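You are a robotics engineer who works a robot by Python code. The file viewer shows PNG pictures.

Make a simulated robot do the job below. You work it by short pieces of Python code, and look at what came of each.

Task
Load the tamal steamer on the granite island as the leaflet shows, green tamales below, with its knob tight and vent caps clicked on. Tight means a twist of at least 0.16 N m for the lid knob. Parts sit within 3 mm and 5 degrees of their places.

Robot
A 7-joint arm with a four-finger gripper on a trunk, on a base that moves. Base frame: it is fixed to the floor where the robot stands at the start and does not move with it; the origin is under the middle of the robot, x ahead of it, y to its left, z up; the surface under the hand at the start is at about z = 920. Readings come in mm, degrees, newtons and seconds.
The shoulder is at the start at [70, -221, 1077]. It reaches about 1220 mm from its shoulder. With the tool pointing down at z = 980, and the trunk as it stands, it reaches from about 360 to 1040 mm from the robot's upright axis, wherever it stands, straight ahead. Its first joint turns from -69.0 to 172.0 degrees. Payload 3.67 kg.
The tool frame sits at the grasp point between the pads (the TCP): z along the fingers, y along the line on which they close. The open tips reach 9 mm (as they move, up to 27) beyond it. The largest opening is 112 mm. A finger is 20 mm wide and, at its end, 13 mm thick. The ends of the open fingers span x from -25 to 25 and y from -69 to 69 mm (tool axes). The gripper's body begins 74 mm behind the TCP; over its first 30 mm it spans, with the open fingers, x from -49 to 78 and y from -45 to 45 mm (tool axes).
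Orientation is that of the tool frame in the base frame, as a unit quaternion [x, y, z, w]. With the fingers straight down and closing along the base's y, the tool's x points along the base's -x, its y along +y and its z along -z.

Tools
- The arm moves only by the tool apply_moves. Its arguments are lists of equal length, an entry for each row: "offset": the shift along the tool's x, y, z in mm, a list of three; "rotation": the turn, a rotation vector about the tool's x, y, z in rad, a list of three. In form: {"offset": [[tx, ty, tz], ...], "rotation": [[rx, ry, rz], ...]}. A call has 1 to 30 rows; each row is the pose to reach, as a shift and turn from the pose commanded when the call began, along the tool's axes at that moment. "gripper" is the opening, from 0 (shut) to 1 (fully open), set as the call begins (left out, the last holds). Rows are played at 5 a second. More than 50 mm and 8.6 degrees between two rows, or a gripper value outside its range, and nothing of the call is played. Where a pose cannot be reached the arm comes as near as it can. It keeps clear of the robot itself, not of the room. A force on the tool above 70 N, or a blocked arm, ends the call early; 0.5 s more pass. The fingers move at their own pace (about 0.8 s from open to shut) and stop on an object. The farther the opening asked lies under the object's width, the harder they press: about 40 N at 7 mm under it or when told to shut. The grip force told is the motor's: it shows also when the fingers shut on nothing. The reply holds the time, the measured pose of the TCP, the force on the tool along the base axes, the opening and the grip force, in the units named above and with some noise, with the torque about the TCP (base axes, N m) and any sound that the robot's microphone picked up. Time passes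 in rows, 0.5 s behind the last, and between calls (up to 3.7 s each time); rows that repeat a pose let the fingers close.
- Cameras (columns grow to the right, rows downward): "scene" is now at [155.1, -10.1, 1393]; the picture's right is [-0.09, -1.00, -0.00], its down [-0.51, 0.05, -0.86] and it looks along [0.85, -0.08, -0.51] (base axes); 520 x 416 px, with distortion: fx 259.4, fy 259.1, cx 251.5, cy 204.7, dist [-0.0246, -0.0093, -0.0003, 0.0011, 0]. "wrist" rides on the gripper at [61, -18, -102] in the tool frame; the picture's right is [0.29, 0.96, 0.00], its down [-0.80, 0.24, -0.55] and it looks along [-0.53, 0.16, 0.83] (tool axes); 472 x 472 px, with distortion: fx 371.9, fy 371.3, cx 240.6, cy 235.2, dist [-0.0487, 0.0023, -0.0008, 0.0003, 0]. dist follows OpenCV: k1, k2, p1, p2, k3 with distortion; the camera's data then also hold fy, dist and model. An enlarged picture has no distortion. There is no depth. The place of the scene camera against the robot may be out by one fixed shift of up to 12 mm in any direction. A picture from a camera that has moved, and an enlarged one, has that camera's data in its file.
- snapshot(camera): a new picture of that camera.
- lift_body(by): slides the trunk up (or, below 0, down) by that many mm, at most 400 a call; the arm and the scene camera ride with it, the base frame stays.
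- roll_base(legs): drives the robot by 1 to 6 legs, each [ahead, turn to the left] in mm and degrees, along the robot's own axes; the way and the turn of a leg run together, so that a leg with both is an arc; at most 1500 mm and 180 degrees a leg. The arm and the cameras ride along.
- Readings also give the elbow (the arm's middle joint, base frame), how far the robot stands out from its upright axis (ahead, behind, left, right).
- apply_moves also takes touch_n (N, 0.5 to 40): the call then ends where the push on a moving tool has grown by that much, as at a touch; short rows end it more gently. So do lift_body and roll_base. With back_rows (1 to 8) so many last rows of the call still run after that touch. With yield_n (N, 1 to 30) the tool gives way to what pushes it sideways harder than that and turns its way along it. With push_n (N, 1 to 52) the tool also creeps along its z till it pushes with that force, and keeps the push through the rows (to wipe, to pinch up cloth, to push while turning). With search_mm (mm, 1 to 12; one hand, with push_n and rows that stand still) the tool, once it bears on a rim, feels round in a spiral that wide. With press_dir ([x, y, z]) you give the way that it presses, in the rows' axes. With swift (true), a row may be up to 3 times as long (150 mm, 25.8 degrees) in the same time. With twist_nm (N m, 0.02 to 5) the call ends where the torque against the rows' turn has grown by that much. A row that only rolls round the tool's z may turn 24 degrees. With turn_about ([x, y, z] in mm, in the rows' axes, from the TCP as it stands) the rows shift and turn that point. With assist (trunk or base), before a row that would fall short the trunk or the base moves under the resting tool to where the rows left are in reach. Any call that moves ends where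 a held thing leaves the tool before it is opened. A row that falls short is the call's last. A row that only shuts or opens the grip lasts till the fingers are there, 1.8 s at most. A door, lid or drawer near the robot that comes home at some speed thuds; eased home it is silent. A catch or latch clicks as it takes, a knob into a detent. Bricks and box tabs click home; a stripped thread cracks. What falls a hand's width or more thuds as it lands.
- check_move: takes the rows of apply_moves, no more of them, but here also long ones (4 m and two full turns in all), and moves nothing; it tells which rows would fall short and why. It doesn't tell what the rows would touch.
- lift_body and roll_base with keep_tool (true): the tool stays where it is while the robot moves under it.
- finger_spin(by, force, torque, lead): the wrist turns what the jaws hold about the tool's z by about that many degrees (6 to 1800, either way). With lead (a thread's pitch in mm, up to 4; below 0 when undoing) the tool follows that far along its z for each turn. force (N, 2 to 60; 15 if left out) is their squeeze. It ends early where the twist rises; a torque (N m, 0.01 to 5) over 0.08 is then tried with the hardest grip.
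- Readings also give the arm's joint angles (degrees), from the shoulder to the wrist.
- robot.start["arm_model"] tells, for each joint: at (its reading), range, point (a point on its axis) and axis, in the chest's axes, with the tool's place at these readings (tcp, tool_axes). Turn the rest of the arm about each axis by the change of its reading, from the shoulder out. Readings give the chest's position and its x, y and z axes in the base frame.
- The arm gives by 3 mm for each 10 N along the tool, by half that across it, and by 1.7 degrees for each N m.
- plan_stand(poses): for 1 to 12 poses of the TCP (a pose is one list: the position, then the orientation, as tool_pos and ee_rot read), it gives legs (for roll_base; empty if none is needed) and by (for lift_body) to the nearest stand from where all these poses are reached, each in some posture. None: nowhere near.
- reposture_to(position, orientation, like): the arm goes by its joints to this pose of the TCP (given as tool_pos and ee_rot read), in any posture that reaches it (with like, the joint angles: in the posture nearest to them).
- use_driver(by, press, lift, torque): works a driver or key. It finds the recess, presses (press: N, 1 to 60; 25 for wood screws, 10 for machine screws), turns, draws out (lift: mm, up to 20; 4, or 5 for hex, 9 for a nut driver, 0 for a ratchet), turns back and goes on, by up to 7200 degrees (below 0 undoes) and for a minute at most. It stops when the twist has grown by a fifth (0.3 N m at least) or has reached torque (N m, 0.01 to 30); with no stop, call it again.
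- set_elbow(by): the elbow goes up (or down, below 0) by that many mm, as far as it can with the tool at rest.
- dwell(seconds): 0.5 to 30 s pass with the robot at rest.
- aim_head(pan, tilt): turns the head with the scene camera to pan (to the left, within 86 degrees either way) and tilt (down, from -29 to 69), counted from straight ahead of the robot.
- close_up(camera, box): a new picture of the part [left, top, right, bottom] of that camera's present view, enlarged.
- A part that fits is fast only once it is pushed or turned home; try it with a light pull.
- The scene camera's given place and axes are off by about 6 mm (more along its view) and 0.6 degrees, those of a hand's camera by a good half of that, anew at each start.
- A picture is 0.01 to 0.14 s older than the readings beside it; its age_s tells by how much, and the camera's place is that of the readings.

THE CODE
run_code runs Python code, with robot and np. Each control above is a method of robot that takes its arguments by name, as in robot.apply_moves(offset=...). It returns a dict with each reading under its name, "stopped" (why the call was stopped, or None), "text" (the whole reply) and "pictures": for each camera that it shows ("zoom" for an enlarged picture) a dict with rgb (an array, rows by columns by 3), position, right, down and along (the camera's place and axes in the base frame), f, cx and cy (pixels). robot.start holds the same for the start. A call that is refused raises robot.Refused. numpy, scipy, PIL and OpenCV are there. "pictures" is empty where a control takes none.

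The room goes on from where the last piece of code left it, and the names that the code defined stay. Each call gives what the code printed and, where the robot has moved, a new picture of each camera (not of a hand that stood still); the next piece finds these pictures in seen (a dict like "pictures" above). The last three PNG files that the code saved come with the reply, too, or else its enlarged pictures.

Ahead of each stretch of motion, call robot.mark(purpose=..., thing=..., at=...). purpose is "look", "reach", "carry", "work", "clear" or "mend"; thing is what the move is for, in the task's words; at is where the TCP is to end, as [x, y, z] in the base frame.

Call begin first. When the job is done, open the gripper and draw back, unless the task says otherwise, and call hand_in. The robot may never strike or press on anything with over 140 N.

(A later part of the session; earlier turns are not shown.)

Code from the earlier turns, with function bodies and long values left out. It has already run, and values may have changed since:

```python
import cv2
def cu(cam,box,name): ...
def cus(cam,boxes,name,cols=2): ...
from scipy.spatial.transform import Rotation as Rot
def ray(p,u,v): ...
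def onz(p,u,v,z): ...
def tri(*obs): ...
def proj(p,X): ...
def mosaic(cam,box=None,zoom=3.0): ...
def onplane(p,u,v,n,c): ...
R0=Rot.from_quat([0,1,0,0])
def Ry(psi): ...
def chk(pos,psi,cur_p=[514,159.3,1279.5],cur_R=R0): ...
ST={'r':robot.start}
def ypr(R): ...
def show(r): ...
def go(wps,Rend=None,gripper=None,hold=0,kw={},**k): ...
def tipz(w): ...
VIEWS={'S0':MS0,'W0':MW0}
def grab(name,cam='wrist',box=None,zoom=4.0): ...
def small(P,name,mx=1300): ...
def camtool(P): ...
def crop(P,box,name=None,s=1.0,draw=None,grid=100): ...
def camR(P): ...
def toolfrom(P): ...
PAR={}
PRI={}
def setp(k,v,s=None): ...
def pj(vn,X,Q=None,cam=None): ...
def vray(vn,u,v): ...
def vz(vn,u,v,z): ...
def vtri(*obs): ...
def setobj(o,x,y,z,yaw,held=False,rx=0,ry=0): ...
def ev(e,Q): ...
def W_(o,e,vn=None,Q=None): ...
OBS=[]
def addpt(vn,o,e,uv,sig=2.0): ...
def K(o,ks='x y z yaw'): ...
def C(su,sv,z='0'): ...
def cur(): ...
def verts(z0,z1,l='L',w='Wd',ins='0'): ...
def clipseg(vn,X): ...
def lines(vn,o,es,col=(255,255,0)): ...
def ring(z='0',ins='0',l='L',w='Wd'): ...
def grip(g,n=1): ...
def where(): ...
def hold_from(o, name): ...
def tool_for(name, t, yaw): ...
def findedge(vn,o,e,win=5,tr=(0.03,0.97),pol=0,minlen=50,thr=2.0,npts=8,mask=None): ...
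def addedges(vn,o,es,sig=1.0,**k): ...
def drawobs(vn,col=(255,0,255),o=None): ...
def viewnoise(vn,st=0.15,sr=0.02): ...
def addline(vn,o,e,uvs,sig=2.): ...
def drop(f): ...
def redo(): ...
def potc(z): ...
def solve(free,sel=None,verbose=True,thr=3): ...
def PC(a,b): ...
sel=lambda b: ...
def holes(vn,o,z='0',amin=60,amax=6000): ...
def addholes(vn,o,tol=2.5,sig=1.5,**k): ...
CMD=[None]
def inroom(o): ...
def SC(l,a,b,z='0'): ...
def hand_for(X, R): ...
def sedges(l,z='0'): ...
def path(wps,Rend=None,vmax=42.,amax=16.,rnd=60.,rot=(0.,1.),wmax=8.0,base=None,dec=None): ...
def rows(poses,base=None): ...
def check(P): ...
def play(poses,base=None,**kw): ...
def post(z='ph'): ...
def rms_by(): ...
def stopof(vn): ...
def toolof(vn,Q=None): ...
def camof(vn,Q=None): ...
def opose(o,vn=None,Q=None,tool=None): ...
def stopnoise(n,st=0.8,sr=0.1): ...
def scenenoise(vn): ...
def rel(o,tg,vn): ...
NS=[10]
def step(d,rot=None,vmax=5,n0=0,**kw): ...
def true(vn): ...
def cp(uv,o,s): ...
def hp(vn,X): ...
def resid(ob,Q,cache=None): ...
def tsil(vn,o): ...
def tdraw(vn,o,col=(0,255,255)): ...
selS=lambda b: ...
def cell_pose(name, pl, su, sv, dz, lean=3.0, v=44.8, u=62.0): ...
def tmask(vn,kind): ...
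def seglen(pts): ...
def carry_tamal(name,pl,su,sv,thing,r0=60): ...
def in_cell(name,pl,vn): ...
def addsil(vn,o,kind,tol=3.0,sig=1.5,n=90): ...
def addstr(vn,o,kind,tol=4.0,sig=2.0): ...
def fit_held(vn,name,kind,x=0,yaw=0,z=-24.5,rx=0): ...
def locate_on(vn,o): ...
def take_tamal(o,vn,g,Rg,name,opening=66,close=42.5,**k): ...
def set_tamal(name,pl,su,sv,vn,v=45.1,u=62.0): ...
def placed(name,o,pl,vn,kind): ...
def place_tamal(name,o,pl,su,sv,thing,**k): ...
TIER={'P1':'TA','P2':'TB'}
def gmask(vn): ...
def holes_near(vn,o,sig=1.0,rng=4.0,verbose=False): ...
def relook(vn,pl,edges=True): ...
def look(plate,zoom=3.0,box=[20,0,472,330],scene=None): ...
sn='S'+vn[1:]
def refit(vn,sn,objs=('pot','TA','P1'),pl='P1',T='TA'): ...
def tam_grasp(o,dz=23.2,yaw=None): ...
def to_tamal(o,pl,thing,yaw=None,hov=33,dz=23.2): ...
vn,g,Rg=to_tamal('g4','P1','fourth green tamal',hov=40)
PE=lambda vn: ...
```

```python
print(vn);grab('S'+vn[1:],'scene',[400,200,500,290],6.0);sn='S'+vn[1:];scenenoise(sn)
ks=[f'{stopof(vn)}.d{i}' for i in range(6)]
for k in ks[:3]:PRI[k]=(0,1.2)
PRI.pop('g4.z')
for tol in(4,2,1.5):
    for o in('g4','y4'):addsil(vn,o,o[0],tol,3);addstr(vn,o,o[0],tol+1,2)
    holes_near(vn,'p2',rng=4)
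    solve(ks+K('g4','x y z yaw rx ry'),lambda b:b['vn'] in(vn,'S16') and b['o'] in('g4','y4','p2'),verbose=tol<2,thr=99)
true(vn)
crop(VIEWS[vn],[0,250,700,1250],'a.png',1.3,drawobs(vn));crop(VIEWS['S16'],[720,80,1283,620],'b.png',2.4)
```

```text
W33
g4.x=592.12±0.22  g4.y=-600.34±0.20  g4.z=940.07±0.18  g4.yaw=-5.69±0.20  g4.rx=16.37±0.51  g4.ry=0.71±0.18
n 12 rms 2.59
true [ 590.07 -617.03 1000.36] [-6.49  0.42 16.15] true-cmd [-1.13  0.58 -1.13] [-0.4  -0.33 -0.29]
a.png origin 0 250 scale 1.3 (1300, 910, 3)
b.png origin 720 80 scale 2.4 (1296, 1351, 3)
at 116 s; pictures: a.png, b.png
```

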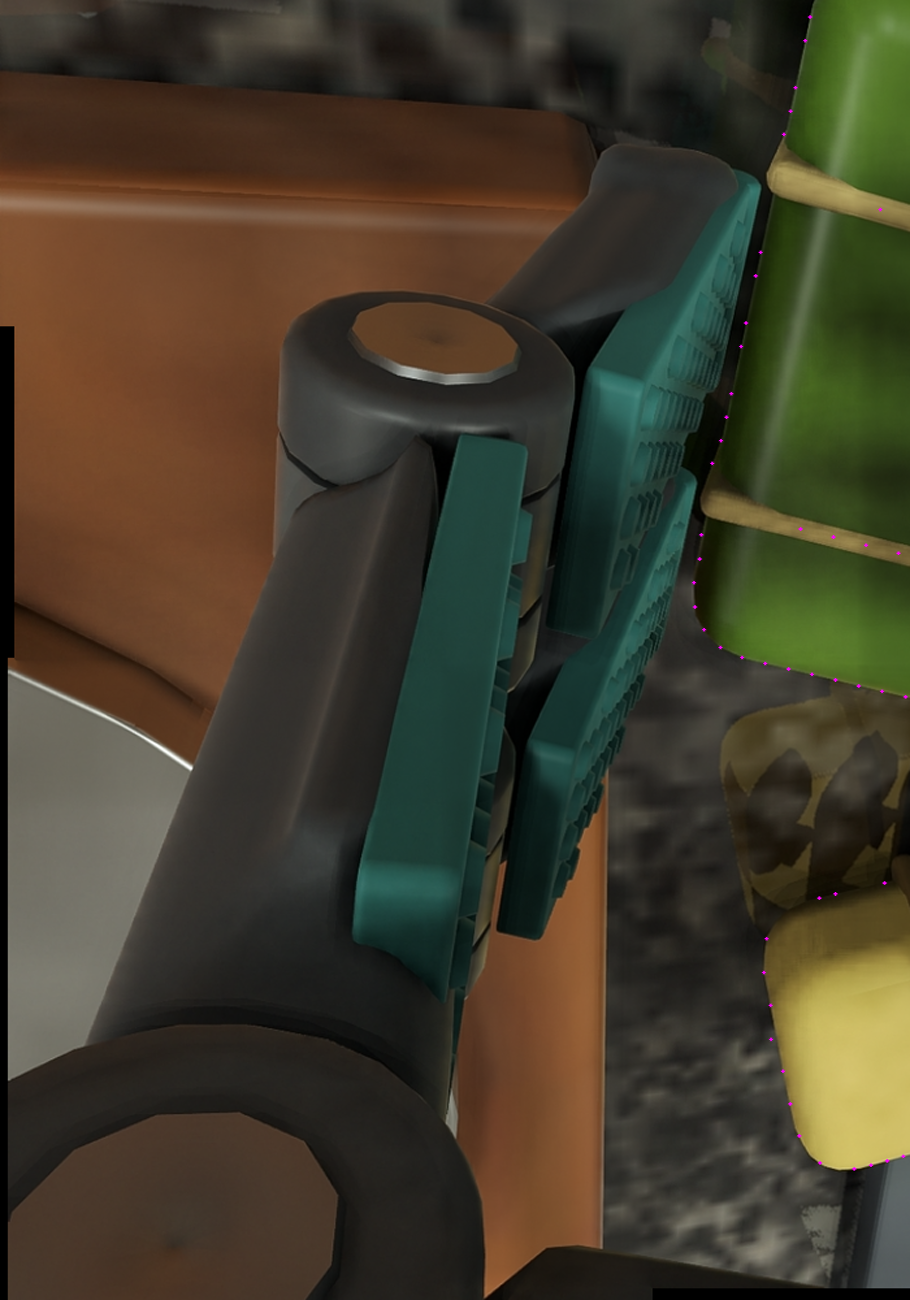

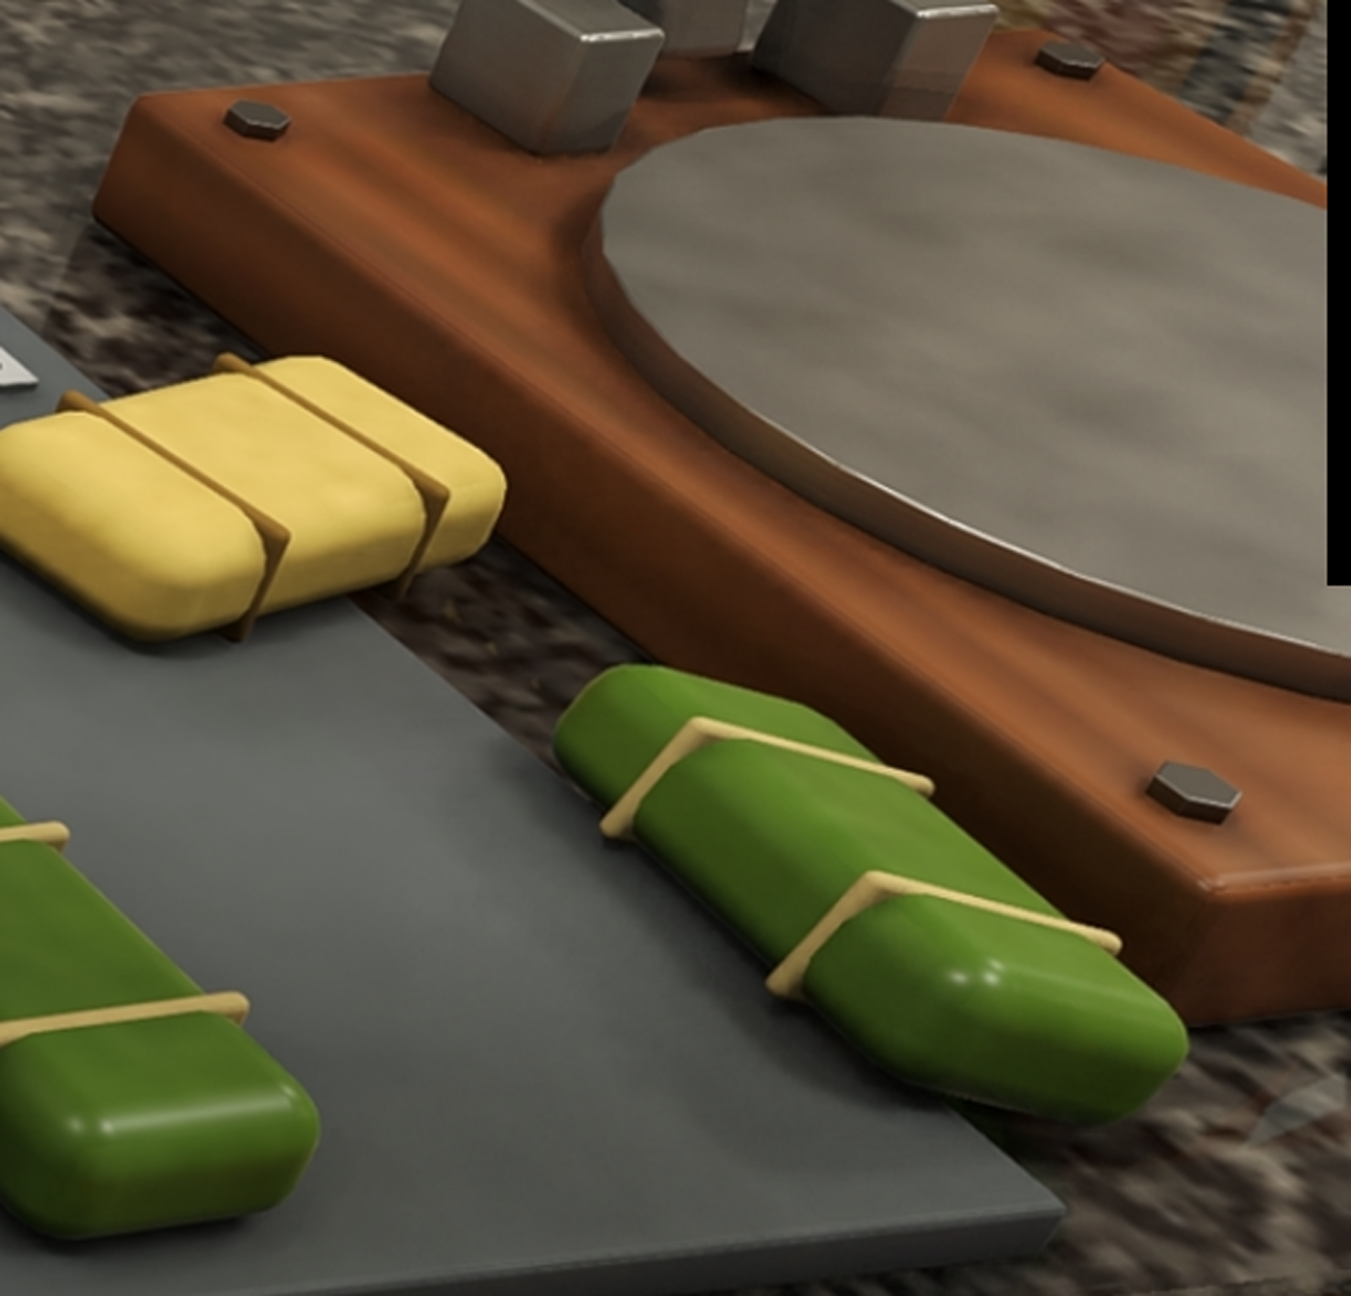

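```python
A=[vz('S16',*cp(u,(720,80),2.4),918.3) for u in[(95,215),(520,550),(650,655)]];print('bottom edge',np.array(A))
o_,d_=vray('S16',*cp((1205,890),(720,80),2.4))
for z in(944,947,950,953):
    print(z,'scene top edge',vz('S16',*cp((135,100),(720,80),2.4),z),vz('S16',*cp((1205,890),(720,80),2.4),z),'wrist',[vz(vn,*cp(u,(0,250),1.3),z)[:2] for u in[(597,200),(608,800),(603,1240)]])
print('near face bottom',vz(vn,*cp((565,110),(0,250),1.3),918.3),vz(vn,*cp((10,72),(0,250),1.3),918.3),vz('S16',*cp((1200,1025),(720,80),2.4),918.3))
print('bolt',vtri(('S16',*cp((1194,785),(720,80),2.4)),('S0',1283+1287,443)))
print('cam',camof(vn)[0]);print('tamal corners',W_('g4',np.array([[a*45,b*23,c*13] for a in(-1,1) for b in(-1,1) for c in(-1,1)])))
```

```text
bottom edge [[ 832.78 -638.2   918.3 ]
 [ 707.9  -642.26  918.3 ]
 [ 674.96 -642.72  918.3 ]]
944 scene top edge [ 840.97 -644.55  944.  ] [ 581.05 -653.43  944.  ] wrist [array([ 574.65, -641.95]), array([ 655.69, -637.72]), array([ 754.69, -634.74])]
947 scene top edge [ 836.43 -640.27  947.  ] [ 578.25 -649.09  947.  ] wrist [array([ 573.65, -642.19]), array([ 653.08, -638.05]), array([ 750.12, -635.12])]
950 scene top edge [ 831.88 -636.    950.  ] [ 575.45 -644.75  950.  ] wrist [array([ 572.65, -642.43]), array([ 650.47, -638.38]), array([ 745.55, -635.51])]
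953 scene top edge [ 827.34 -631.72  953.  ] [ 572.66 -640.42  953.  ] wrist [array([ 571.65, -642.67]), array([ 647.86, -638.7 ]), array([ 740.98, -635.89])]
near face bottom [ 573.05 -643.8   918.3 ] [ 575.   -699.06  918.3 ] [ 574.74 -659.73  918.3 ]
bolt (array([ 366.79, -314.08, 1185.74]), [0.03, 0.03])
cam [ 524.14 -654.17 1095.28]
tamal corners [[ 544.87 -614.43  922.98]
 [ 545.19 -621.76  947.93]
 [ 549.51 -570.51  935.83]
 [ 549.83 -577.84  960.78]
 [ 634.4  -622.84  919.37]
 [ 634.72 -630.17  944.31]
 [ 639.05 -578.92  932.21]
 [ 639.37 -586.25  957.16]]
at 116 s; pictures: none, as the robot has not moved
```

```python
t,R=opose('g4');Rg=Rot.from_matrix(R)*R0;g=hand_for(t+R@[-45.5,0,23],Rg)
pt,_=true(vn);err=0.7*(pt-CMD[0][0]);g=g-err;print(g)
robot.mark(purpose='reach',thing='fourth green tamal',at=g.tolist())
play(path([g+Rg.apply([0,0,-34]),g],Rg,vmax=20,amax=8,rnd=22,dec=5),gripper=60/112)
r=grip(42/112)
vn=look(None,zoom=3,box=[0,0,472,472]);fit_held(vn,'hg4','g',x=45.5,z=-24)
crop(VIEWS[vn],[0,0,2000,2000],'a.png',0.8,tdraw(vn,'hg4')+drawobs(vn))
```

```text
true [ 590.07 -617.03 1000.36] [-6.49  0.42 16.15] true-cmd [-1.13  0.58 -1.13] [-0.4  -0.33 -0.29]
[ 547.36 -603.77  964.53]
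t 118.4 pos [ 547.1 -604.7  964.5] yaw/ty/tx [-5.81  0.9  16.52] F [-0.3, 0.9, -0.5] T [-0.01, 0.0, -0.03] w 59.7 gf 0.0 stopped None
    joint angles: [149.0, 93.1, 45.0, 105.9, -72.5, -100.5, 23.3] | joints allow a turn about the tool's z of: [150.0, -190.0] | chest position: [0.1, -2.9, 1077.5]
    at [ 547.02 -603.18  963.92] [-5.74  0.82 16.43]  off aim [-0.34  0.59 -0.61]  meas-cmd [-0.34  0.59 -0.61] [0.06 0.11 0.05]
t 119.9 pos [ 547.5 -606.   965.1] yaw/ty/tx [-5.94  0.99 16.64] F [-0.1, -0.3, -1.5] T [0.0, 0.0, -0.01] w 44.9 gf 11.5 stopped None
    mean force: [0.0, -0.09, 0.15] | joint angles: [149.1, 93.1, 45.0, 105.9, -72.3, -100.6, 23.4] | joints allow a turn about the tool's z of: [140.0, -190.0] | chest position: [0.1, -5.0, 1076.8]
hg4.x=47.89±0.28  hg4.y=1.01±0.10  hg4.z=-24.62±0.28  hg4.yaw=-0.11±0.19  hg4.rx=-0.39±0.55  hg4.ry=-0.90±0.22
n 3 rms 5.39
a.png origin 0 0 scale 0.8 (1185, 1184, 3)
at 120 s; pictures: scene, wrist, a.png
```

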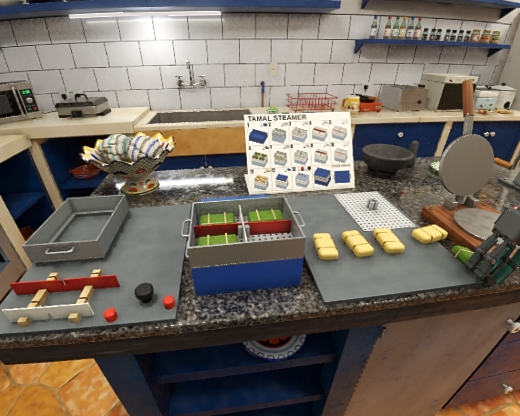

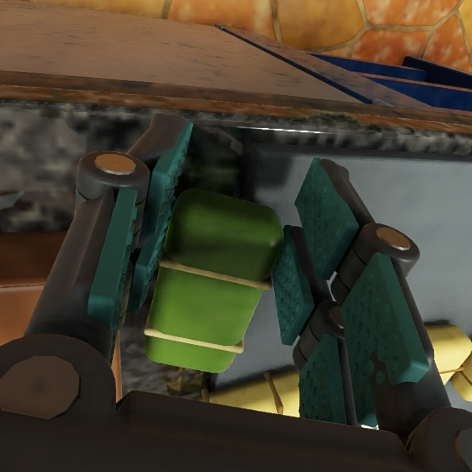

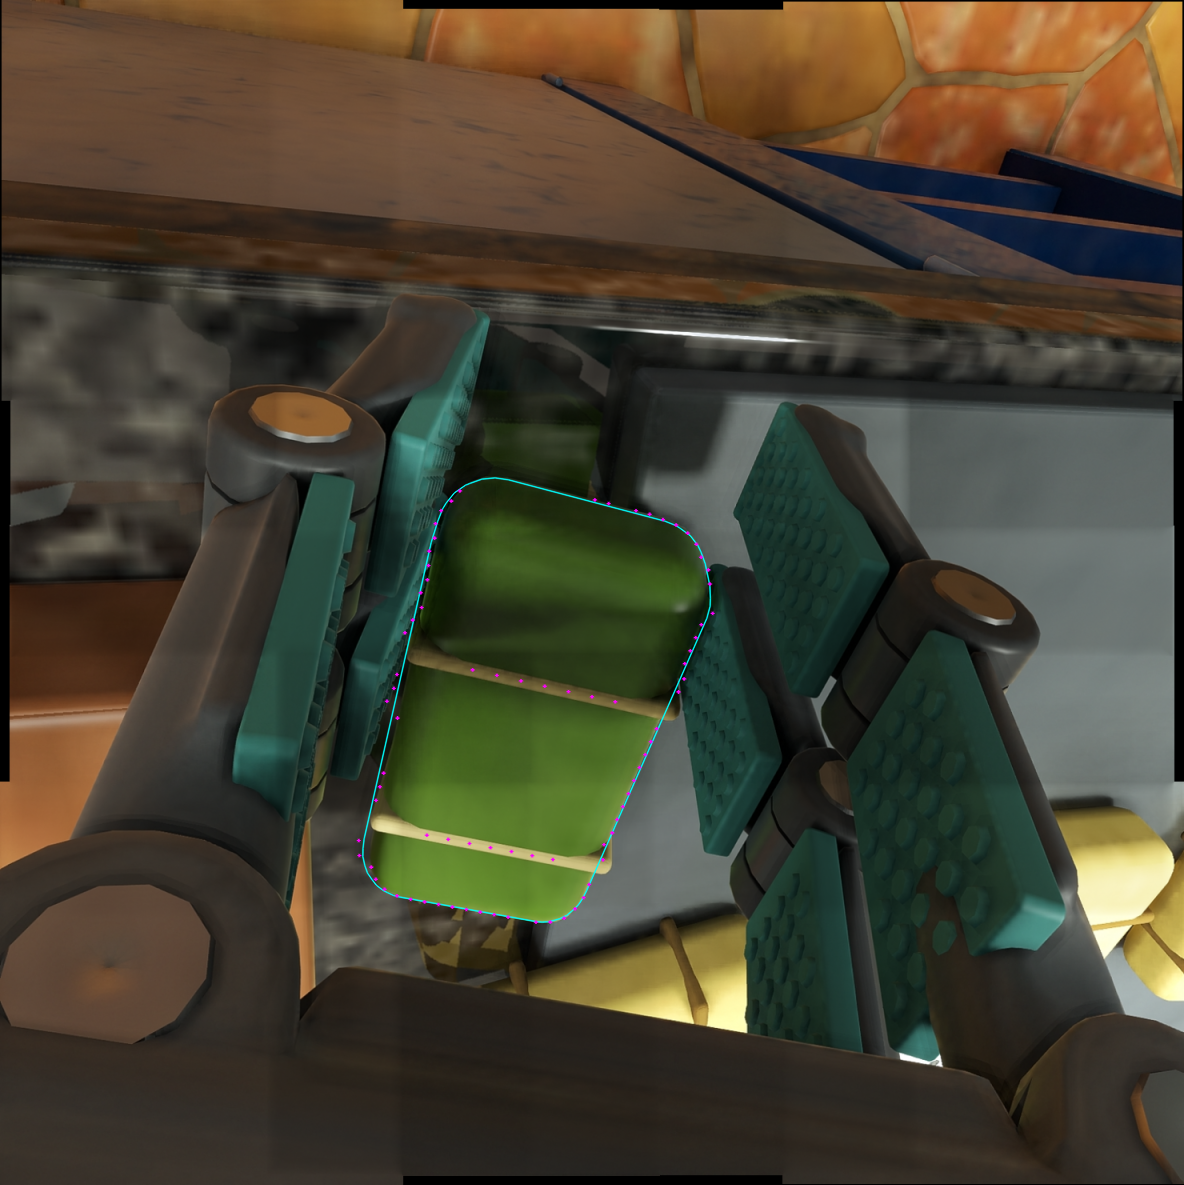

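```python
PAR['hg4.rx']=0;PAR['hg4.ry']=0
pT,RT=tool_for('hg4',[590,-556,944.3],-5.7);p0=CMD[0][0];print(p0,pT,ypr(RT))
robot.mark(purpose='carry',thing='fourth green tamal, off the tray edge onto the tray',at=pT.tolist())
play(path([p0+[0,2,14],pT+[0,0,11],pT],RT,vmax=16,amax=7,rnd=12,rot=(0.1,0.8),wmax=6,dec=4))
vn=look(None,zoom=3,box=[0,100,472,472]);fit_held(vn,'hg4','g',x=47.9,z=-24.6)
crop(VIEWS[vn],[0,0,2000,2000],'b.png',0.5,tdraw(vn,'hg4')+drawobs(vn))
if abs(PAR['hg4.x']-47.9)<3 and abs(PAR['hg4.ry'])<4:
    g=CMD[0][0]+(RT*R0.inv()).apply([PAR['hg4.x']-1,0,-0.5])
    robot.mark(purpose='reach',thing='fourth green tamal',at=g.tolist())
    play([CMD[0]]+path([g],RT,vmax=20,amax=9),gripper=56/112)
    r=grip(42.5/112);vn=look(None,zoom=3,box=[60,0,400,340]);fit_held(vn,'hg4','g',x=1,z=-24.5)
    crop(VIEWS[vn],[0,0,2000,2000],'a.png',0.7,tdraw(vn,'hg4')+drawobs(vn))
```

```text
[ 547.36 -603.77  964.53] [ 542.23 -552.34  968.92] [-5.59  0.   -0.  ]
t 122.6 pos [ 541.8 -556.6  967. ] yaw/ty/tx [-5.85  0.1   0.23] F [0.9, 0.0, -0.8] T [0.0, -0.01, 0.01] w 44.9 gf 11.6 stopped None
    joint angles: [148.4, 89.0, 44.7, 116.5, -83.1, -101.3, 33.6] | joints allow a turn about the tool's z of: [130.0, -200.0] | chest position: [0.4, -2.3, 1076.1]
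    at [ 541.79 -556.12  967.38] [-5.74  0.07  0.26]  off aim [-0.44 -3.78 -1.54]  meas-cmd [-0.44 -3.78 -1.54] [-0.16  0.07  0.26]
hg4.x=47.98±0.18  hg4.y=1.13±0.06  hg4.z=-24.79±0.18  hg4.yaw=0.08±0.13  hg4.rx=-0.49±0.39  hg4.ry=-0.89±0.15
n 6 rms 5.26
b.png origin 0 0 scale 0.5 (582, 740, 3)
t 125.2 pos [ 589.7 -557.3  968.8] yaw/ty/tx [-5.62  0.13 -0.34] F [-0.1, 0.0, -0.5] T [0.01, -0.01, 0.01] w 55.8 gf 0.0 stopped None
    joint angles: [143.6, 82.6, 45.4, 110.8, -81.4, -96.3, 31.9] | joints allow a turn about the tool's z of: [140.0, -200.0] | chest position: [0.2, -0.3, 1076.2]
    at [ 588.7  -556.78  968.04] [-5.71  0.12 -0.17]  off aim [-0.29  0.14 -0.38]  meas-cmd [-0.29  0.14 -0.38] [-0.12  0.12 -0.17]
t 126.3 pos [ 590.  -556.1  970.1] yaw/ty/tx [-5.73  0.13 -0.34] F [-1.6, -1.2, 1.5] T [-0.04, -0.03, -0.04] w 44.8 gf 11.1 stopped None
    mean force: [-0.63, -0.58, 1.38] | joint angles: [143.7, 82.6, 45.4, 110.7, -81.4, -96.3, 31.8] | joints allow a turn about the tool's z of: [140.0, -200.0] | chest position: [0.2, -0.4, 1076.2]
hg4.x=-3.18±0.17  hg4.y=-0.93±0.04  hg4.z=5.37±0.14  hg4.yaw=-0.51±0.19  hg4.rx=-61.35±0.17  hg4.ry=-0.54±0.13
n 7 rms 96.95
   big W34 hg4 e [[1*su,-12,TH/2+sz],[1*su,12,TH/2+sz]] [-121.29  -97.59  -74.07  -50.73  -27.66   -4.67   18.06]
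   big W34 hg4 e [[-1*su,-12,TH/2+sz],[-1*su,12,TH/2+sz]] [-43.75 -19.1    5.33  29.54  53.54  77.19 100.63]
   big W35 hg4 e [[1*su,-12,TH/2+sz],[1*su,12,TH/2+sz]] [-119.7   -96.05  -72.59  -49.42  -26.43   -3.63   19.07]
   big W35 hg4 e [[-1*su,-12,TH/2+sz],[-1*su,12,TH/2+sz]] [-41.59 -17.16   7.05  31.04  54.81  78.37 101.85]
a.png origin 0 0 scale 0.7 (734, 740, 3)
at 126 s; pictures: scene, wrist, b.png, a.png
```

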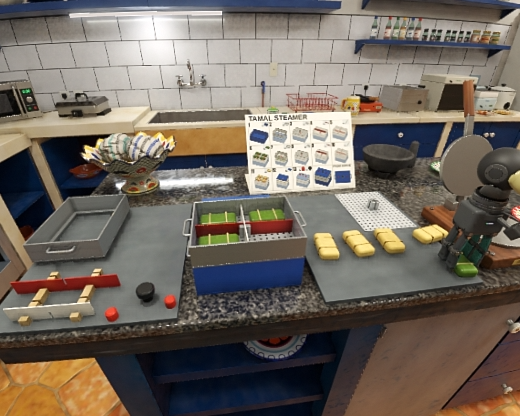

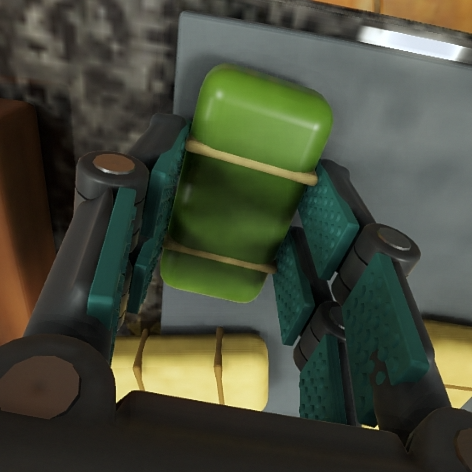

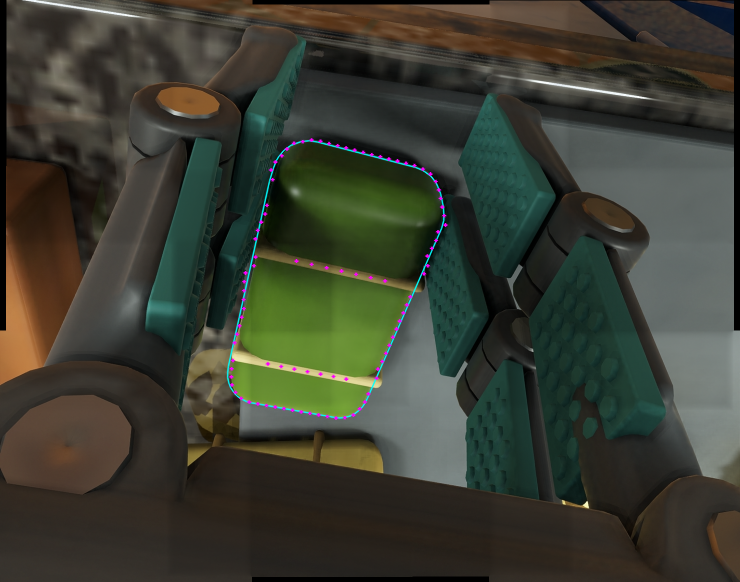

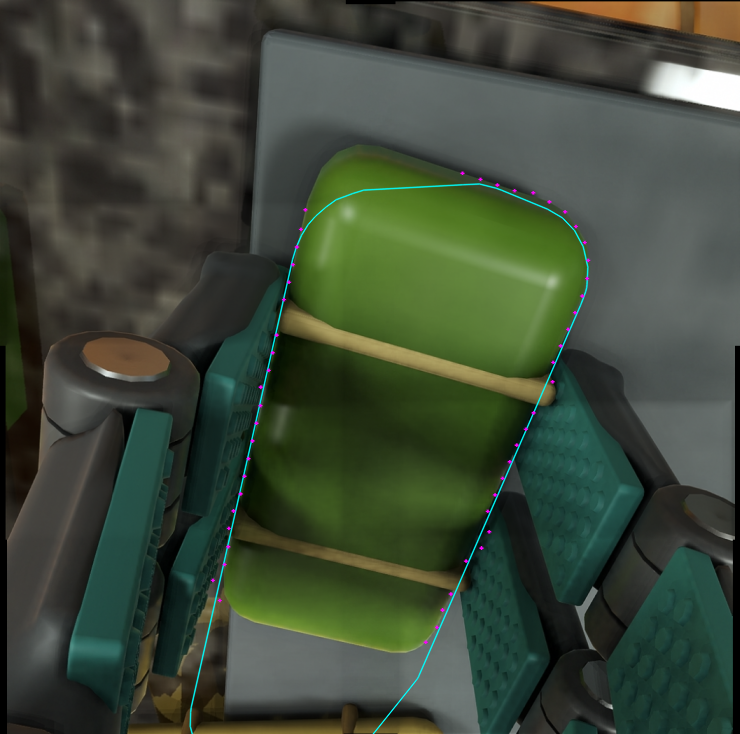

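```python
def fit_held(vn,name,kind,x=0,yaw=0,z=-25.5,rx=0):
    drop(lambda b:b['o']==name);setobj(name,x,PAR['hand.y'],z,yaw,True,rx)
    for k,s in dict(y=0.6,z=1.5,yaw=0.2,rx=1,ry=1).items():PRI[f'{name}.{k}']=(PAR[f'{name}.{k}'],s)
    for tol in(4,2.5,1.5):
        n=addsil(vn,name,kind,tol,3);addstr(vn,name,kind,tol+1,2);solve(K(name,'x y z yaw rx ry'),lambda b:b['o']==name,verbose=tol<2,thr=99)
fit_held(vn,'hg4','g',x=1)
def cell_pose(name,pl,su,sv,dz,lean=4.5,v=44.8,u=62.0):
    c=W_(pl,np.array([su*u,sv*v,PAR['TH']/2+dz]));yaw=PAR[pl+'.yaw'];ax=Rot.from_euler('z',yaw,degrees=True).apply([1,0,0])
    R=Rot.from_rotvec(ax*sv*lean,degrees=True)*Ry(yaw-180+FLIP[0])
    th=np.array([PAR[name+'.'+k] for k in 'xyz']);return c-(R*R0.inv()).apply(th),R
FLIP=[0]
vn=carry_tamal('hg4','P1',-1,1,'fourth green tamal')
fit_held(vn,'hg4','g',x=PAR['hg4.x'],z=PAR['hg4.z']);in_cell('hg4','P1',vn)
sn='S'+vn[1:];grab(sn,'scene',[170,170,330,300],6.0);scenenoise(sn)
crop(VIEWS[vn],[0,0,2000,2000],'a.png',0.85,tdraw(vn,'hg4')+tdraw(vn,'G2')+drawobs(vn)+lines(vn,'TA',ring()+ring('0','tw'))+lines(vn,'P1',post()))
```

```text
hg4.x=0.32±0.11  hg4.y=1.23±0.07  hg4.z=-27.05±0.19  hg4.yaw=-0.19±0.13  hg4.rx=-1.01±0.55  hg4.ry=-1.15±0.21
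n 3 rms 5.11
21 rows: every row is in reach
t 131.0 pos [ 619.7 -100.7 1068.9] yaw/ty/tx [-87.64   4.45  -0.34] F [-0.3, -0.1, -1.1] T [0.03, 0.02, 0.05] w 44.8 gf 10.6 stopped None
    joint angles: [141.0, 32.9, 51.6, 112.4, -48.6, -75.0, 145.3] | joints allow a turn about the tool's z of: [80.0, -330.0] | chest position: [0.2, 0.0, 1076.9]
    at [ 620.08  -98.94 1067.67] [-87.55   4.53  -0.37]  off aim [-0.06  0.52 -0.27]  meas-cmd [-0.06  0.52 -0.27] [ 0.11  0.03 -0.18]
W37 holes 5 hand correction [-1.73  1.19 -0.53  0.05 -0.02 -0.06] [('P1', 0.7), ('TA', 0.8), ('TA', 3.1), ('TA', 1.6), ('TA', 1.3)]
true [ 618.35  -97.75 1067.14] [-87.61   4.51  -0.31] true-cmd [-1.79  1.71 -0.8 ] [ 0.05  0.01 -0.13]
hg4.x=0.33±0.11  hg4.y=1.18±0.08  hg4.z=-26.89±0.19  hg4.yaw=-0.06±0.13  hg4.rx=-0.49±0.55  hg4.ry=-1.01±0.21
n 3 rms 5.3
hg4 on plate (u,v,z) [-60.28  46.56  30.46] [179.97   1.14   5.01]
a.png origin 0 0 scale 0.85 (1063, 1253, 3)
at 131 s; pictures: scene, wrist, a.png
```

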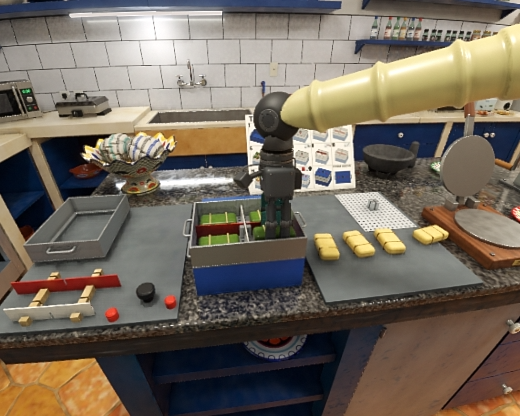

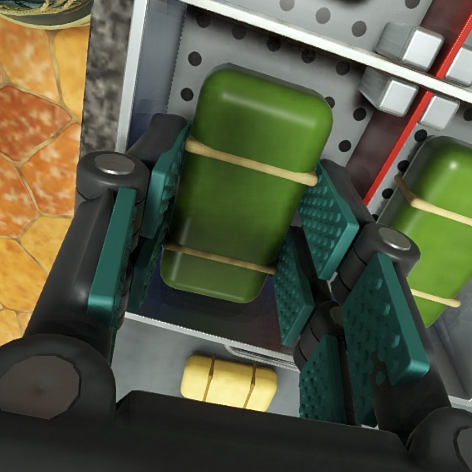

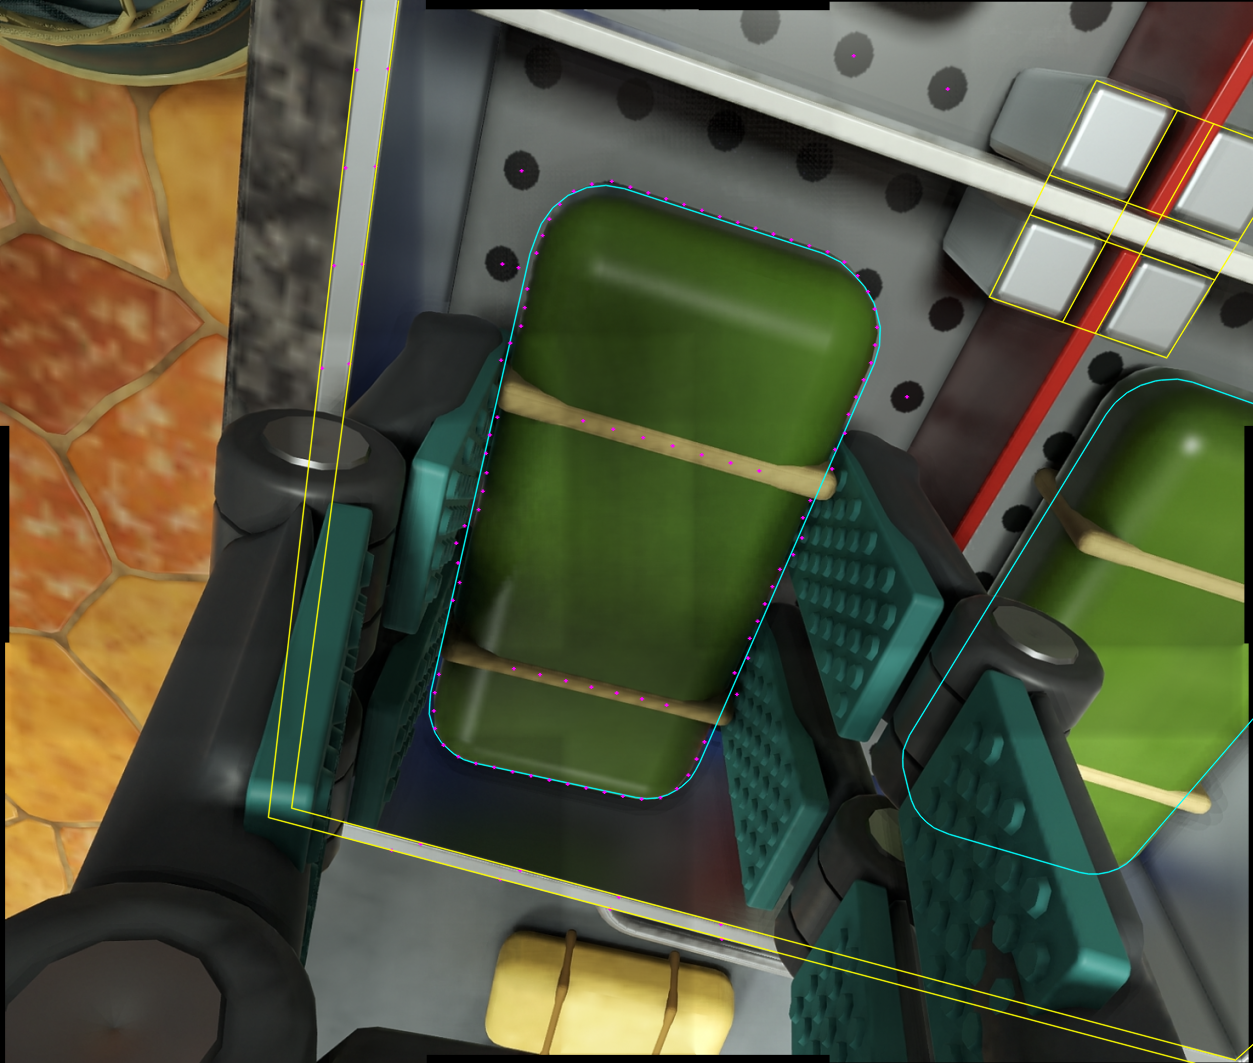

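```python
def set_tamal(name,pl,su,sv,vn,v=44.9,u=62.0):
    q=in_cell(name,pl,vn);_,R2=opose(pl)
    step(R2@np.array([su*u-q[0],sv*v-q[1],-(q[2]-PAR['TH']/2)+4.5]),n0=1,vmax=6.5)
    vn=look(pl,zoom=3,box=[0,0,472,400]);q=in_cell(name,pl,vn)
    d=np.array([su*u-q[0],sv*v-q[1],0]);d[:2]=np.where(np.abs(d[:2])<0.5,0,0.8*d[:2]);d[2]=-(q[2]-PAR['TH']/2)-0.3
    step(R2@d,n0=1,vmax=2.2,touch_n=2.5)
    vn=look(pl,zoom=3,box=[0,0,472,400]);q=in_cell(name,pl,vn);true(vn);return vn,q
def release_tamal(name,o,pl,thing):
    robot.mark(purpose='clear',thing=thing,at=CMD[0][0].tolist());grip(48.8/112)
    vn=look(pl,zoom=3,box=[0,0,472,400]);placed(name,o,pl,vn,name[1])
    crop(VIEWS[vn],[0,0,2000,2000],'a.png',0.75,tdraw(vn,o)+drawobs(vn));return vn
vn,q=set_tamal('hg4','P1',-1,1,vn,u=62.7)
if q[2]<16 and abs(q[0]+62.7)<1.2 and abs(q[1]-44.9)<1.2:vn=release_tamal('hg4','G4','P1','fourth green tamal')
```

```text
hg4 on plate (u,v,z) [-60.28  46.56  30.46] [179.97   1.14   5.01]
t 131.8 pos [ 622.7 -102.2 1054.7] yaw/ty/tx [-87.63   4.53  -0.42] F [-0.4, 0.4, -0.3] T [-0.02, 0.03, 0.01] w 44.8 gf 10.8 stopped None
    joint angles: [140.0, 33.2, 51.4, 112.8, -49.8, -74.3, 145.6] | joints allow a turn about the tool's z of: [80.0, -330.0] | chest position: [-0.1, 0.3, 1076.7]
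    at [ 622.94  -99.95 1054.06] [-87.53   4.67  -0.48]  off aim [ 1.04  1.87 -1.02]  meas-cmd [ 1.04  1.87 -1.02] [ 0.13  0.17 -0.3 ]
W38 holes 4 hand correction [-2.7   0.16  1.13  0.07 -0.05 -0.06] [('P1', 0.6), ('TA', 0.9), ('TA', 3.8), ('TA', 1.7), ('TA', 1.1)]
hg4 on plate (u,v,z) [-62.44  44.82  18.52] [179.99   1.24   5.12]
t 133.2 pos [ 621.7 -102.3 1051.4] yaw/ty/tx [-87.64   4.53  -0.26] F [-0.5, 0.1, -1.1] T [-0.02, -0.01, 0.03] w 44.8 gf 10.9 stopped stopped in row 3: the force on the tool changed by as much as was asked; the commanded pose now lies on the row's line, as far along as the tool got
    joint angles: [139.9, 33.0, 51.1, 113.0, -49.9, -73.7, 145.7] | joints allow a turn about the tool's z of: [80.0, -330.0] | chest position: [-0.2, 0.2, 1076.6] | stopped in row 3: the force on the tool changed by as much as was asked; the commanded pose now lies on the row's line, as far along as the tool got
    at [ 621.82  -99.25 1050.92] [-87.53   4.52  -0.32]  off aim [-0.08  2.56  1.56]  meas-cmd [-0.08  2.56  0.  ] [ 0.13  0.02 -0.14]
W39 holes 4 hand correction [-1.74  0.04 -0.62  0.06 -0.02 -0.06] [('P1', 0.4), ('TA', 0.8), ('TA', 3.4), ('TA', 1.7), ('TA', 1.8)]
hg4 on plate (u,v,z) [-61.78  44.89  13.63] [180.     1.08   4.99]
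true [ 620.08  -99.22 1050.3 ] [-87.59   4.5   -0.25] true-cmd [-1.82  2.6  -0.62] [ 0.07 -0.   -0.07]
t 133.8 pos [ 621.9 -102.8 1051.1] yaw/ty/tx [-87.64   4.53  -0.26] F [-0.6, 0.7, -1.0] T [-0.01, 0.03, -0.01] w 48.5 gf 0.0 stopped None
    mean force: [-0.1, 0.17, -0.65] | joint angles: [139.8, 33.1, 51.1, 113.0, -49.9, -73.7, 145.7] | joints allow a turn about the tool's z of: [80.0, -330.0] | chest position: [-0.2, 0.2, 1076.7]
W40 holes 4 hand correction [-1.84  0.01 -0.58  0.05 -0.02 -0.05] [('P1', 0.5), ('TA', 0.6), ('TA', 3.3), ('TA', 1.6), ('TA', 1.9)]
G4 on plate (u,v,z) [-61.28  44.87  13.1 ] [179.81   0.    -0.  ]
a.png origin 0 0 scale 0.75 (938, 1106, 3)
at 134 s; pictures: scene, wrist, a.png
```

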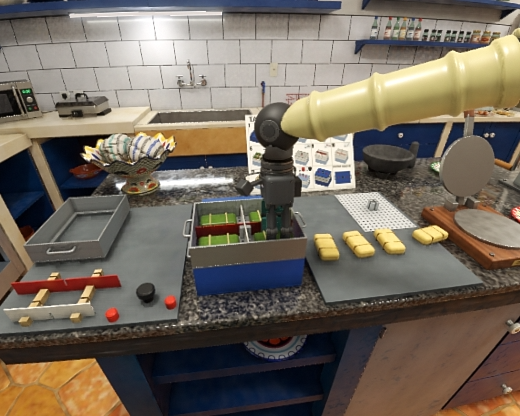

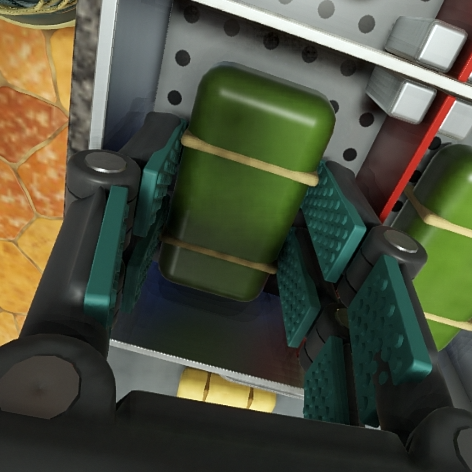

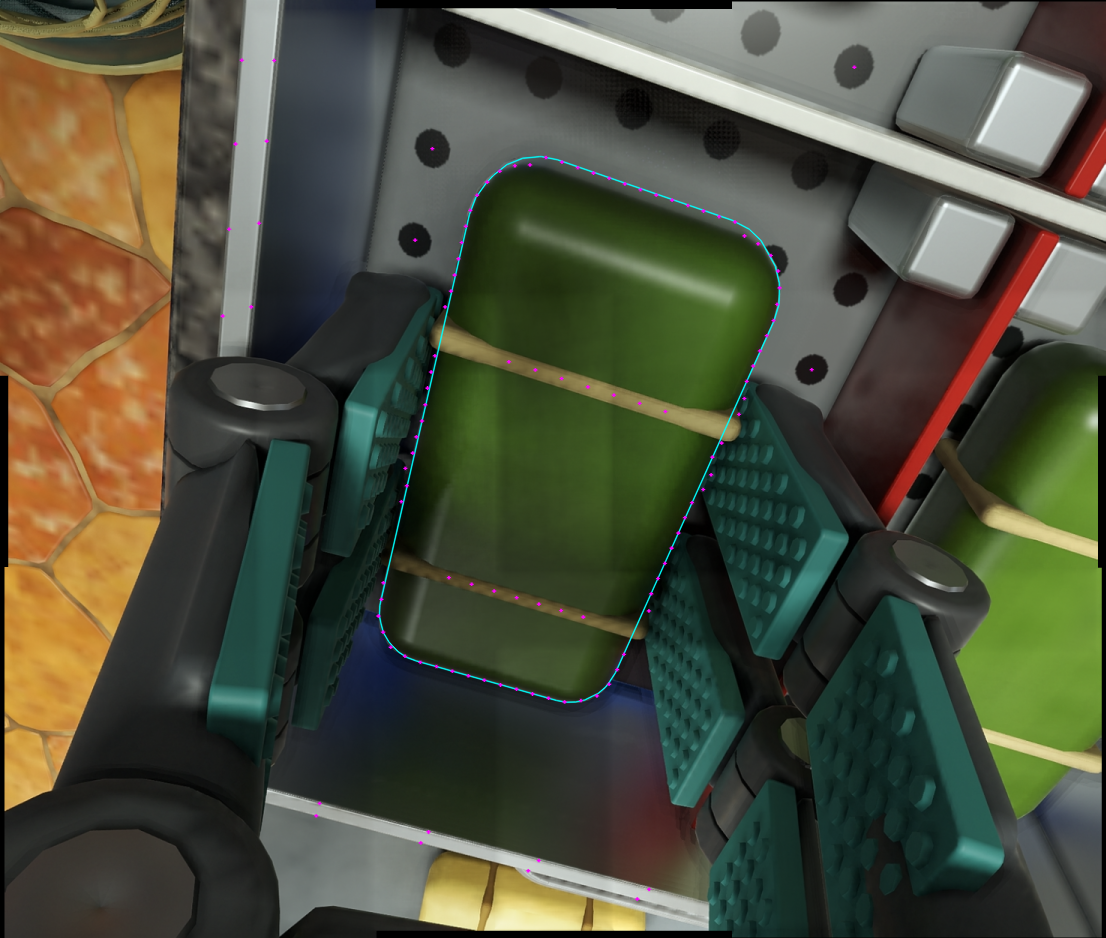

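```python
CMD[0]=(CMD[0][0]+[-0.8,1.0,-0.5],CMD[0][1])
p0,Rc=CMD[0];Rg=Ry(PAR['tB.yaw']);g=hand_for(W_('tB','[0,-Wd/2+1.8,0]'),Rg);g[2]=988;print(g)
up=Rc.apply([0,0,-1]);a=p0+up*(1135-p0[2])/up[2]
pts=[p0,a,np.array([g[0],g[1],1110]),g];S=seglen(pts)
P=path(pts[1:],Rg,vmax=44,amax=12,rnd=[35,55],rot=(58/S[-1],0.82),wmax=8.5,dec=7)
if check(P):
    robot.mark(purpose='reach',thing='second tier',at=g.tolist());play(P)
    vn=look(None,zoom=3,box=[0,0,472,400],scene=[170,170,330,300]);sn='S'+vn[1:]
    crop(VIEWS[vn],[0,0,2000,2000],'a.png',0.75,lines(vn,'tB',ring()+ring('0','tw')+ring('zl','tw+led')));crop(VIEWS[sn],[60,130,860,780],'b.png',1.6)
```

```text
[812.79 326.64 988.  ]
23 rows: every row is in reach
t 138.9 pos [814.9 327.8 987.7] yaw/ty/tx [ 2.06  0.23 -0.12] F [-0.3, 0.0, -0.3] T [-0.03, -0.03, 0.0] w 48.5 gf 0.0 stopped None
    joint angles: [110.0, -13.1, 70.4, 51.1, -59.6, -84.8, 57.3] | joints allow a turn about the tool's z of: [120.0, -230.0] | chest position: [-0.3, 0.7, 1076.9]
    at [813.49 326.72 988.48] [ 2.02  0.07 -0.12]  off aim [0.7  0.08 0.48]  meas-cmd [0.7  0.08 0.48] [-0.02  0.07 -0.12]
a.png origin 0 0 scale 0.75 (938, 1106, 3)
b.png origin 60 130 scale 1.6 (1040, 1280, 3)
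at 139 s; pictures: scene, wrist, a.png, b.png
```

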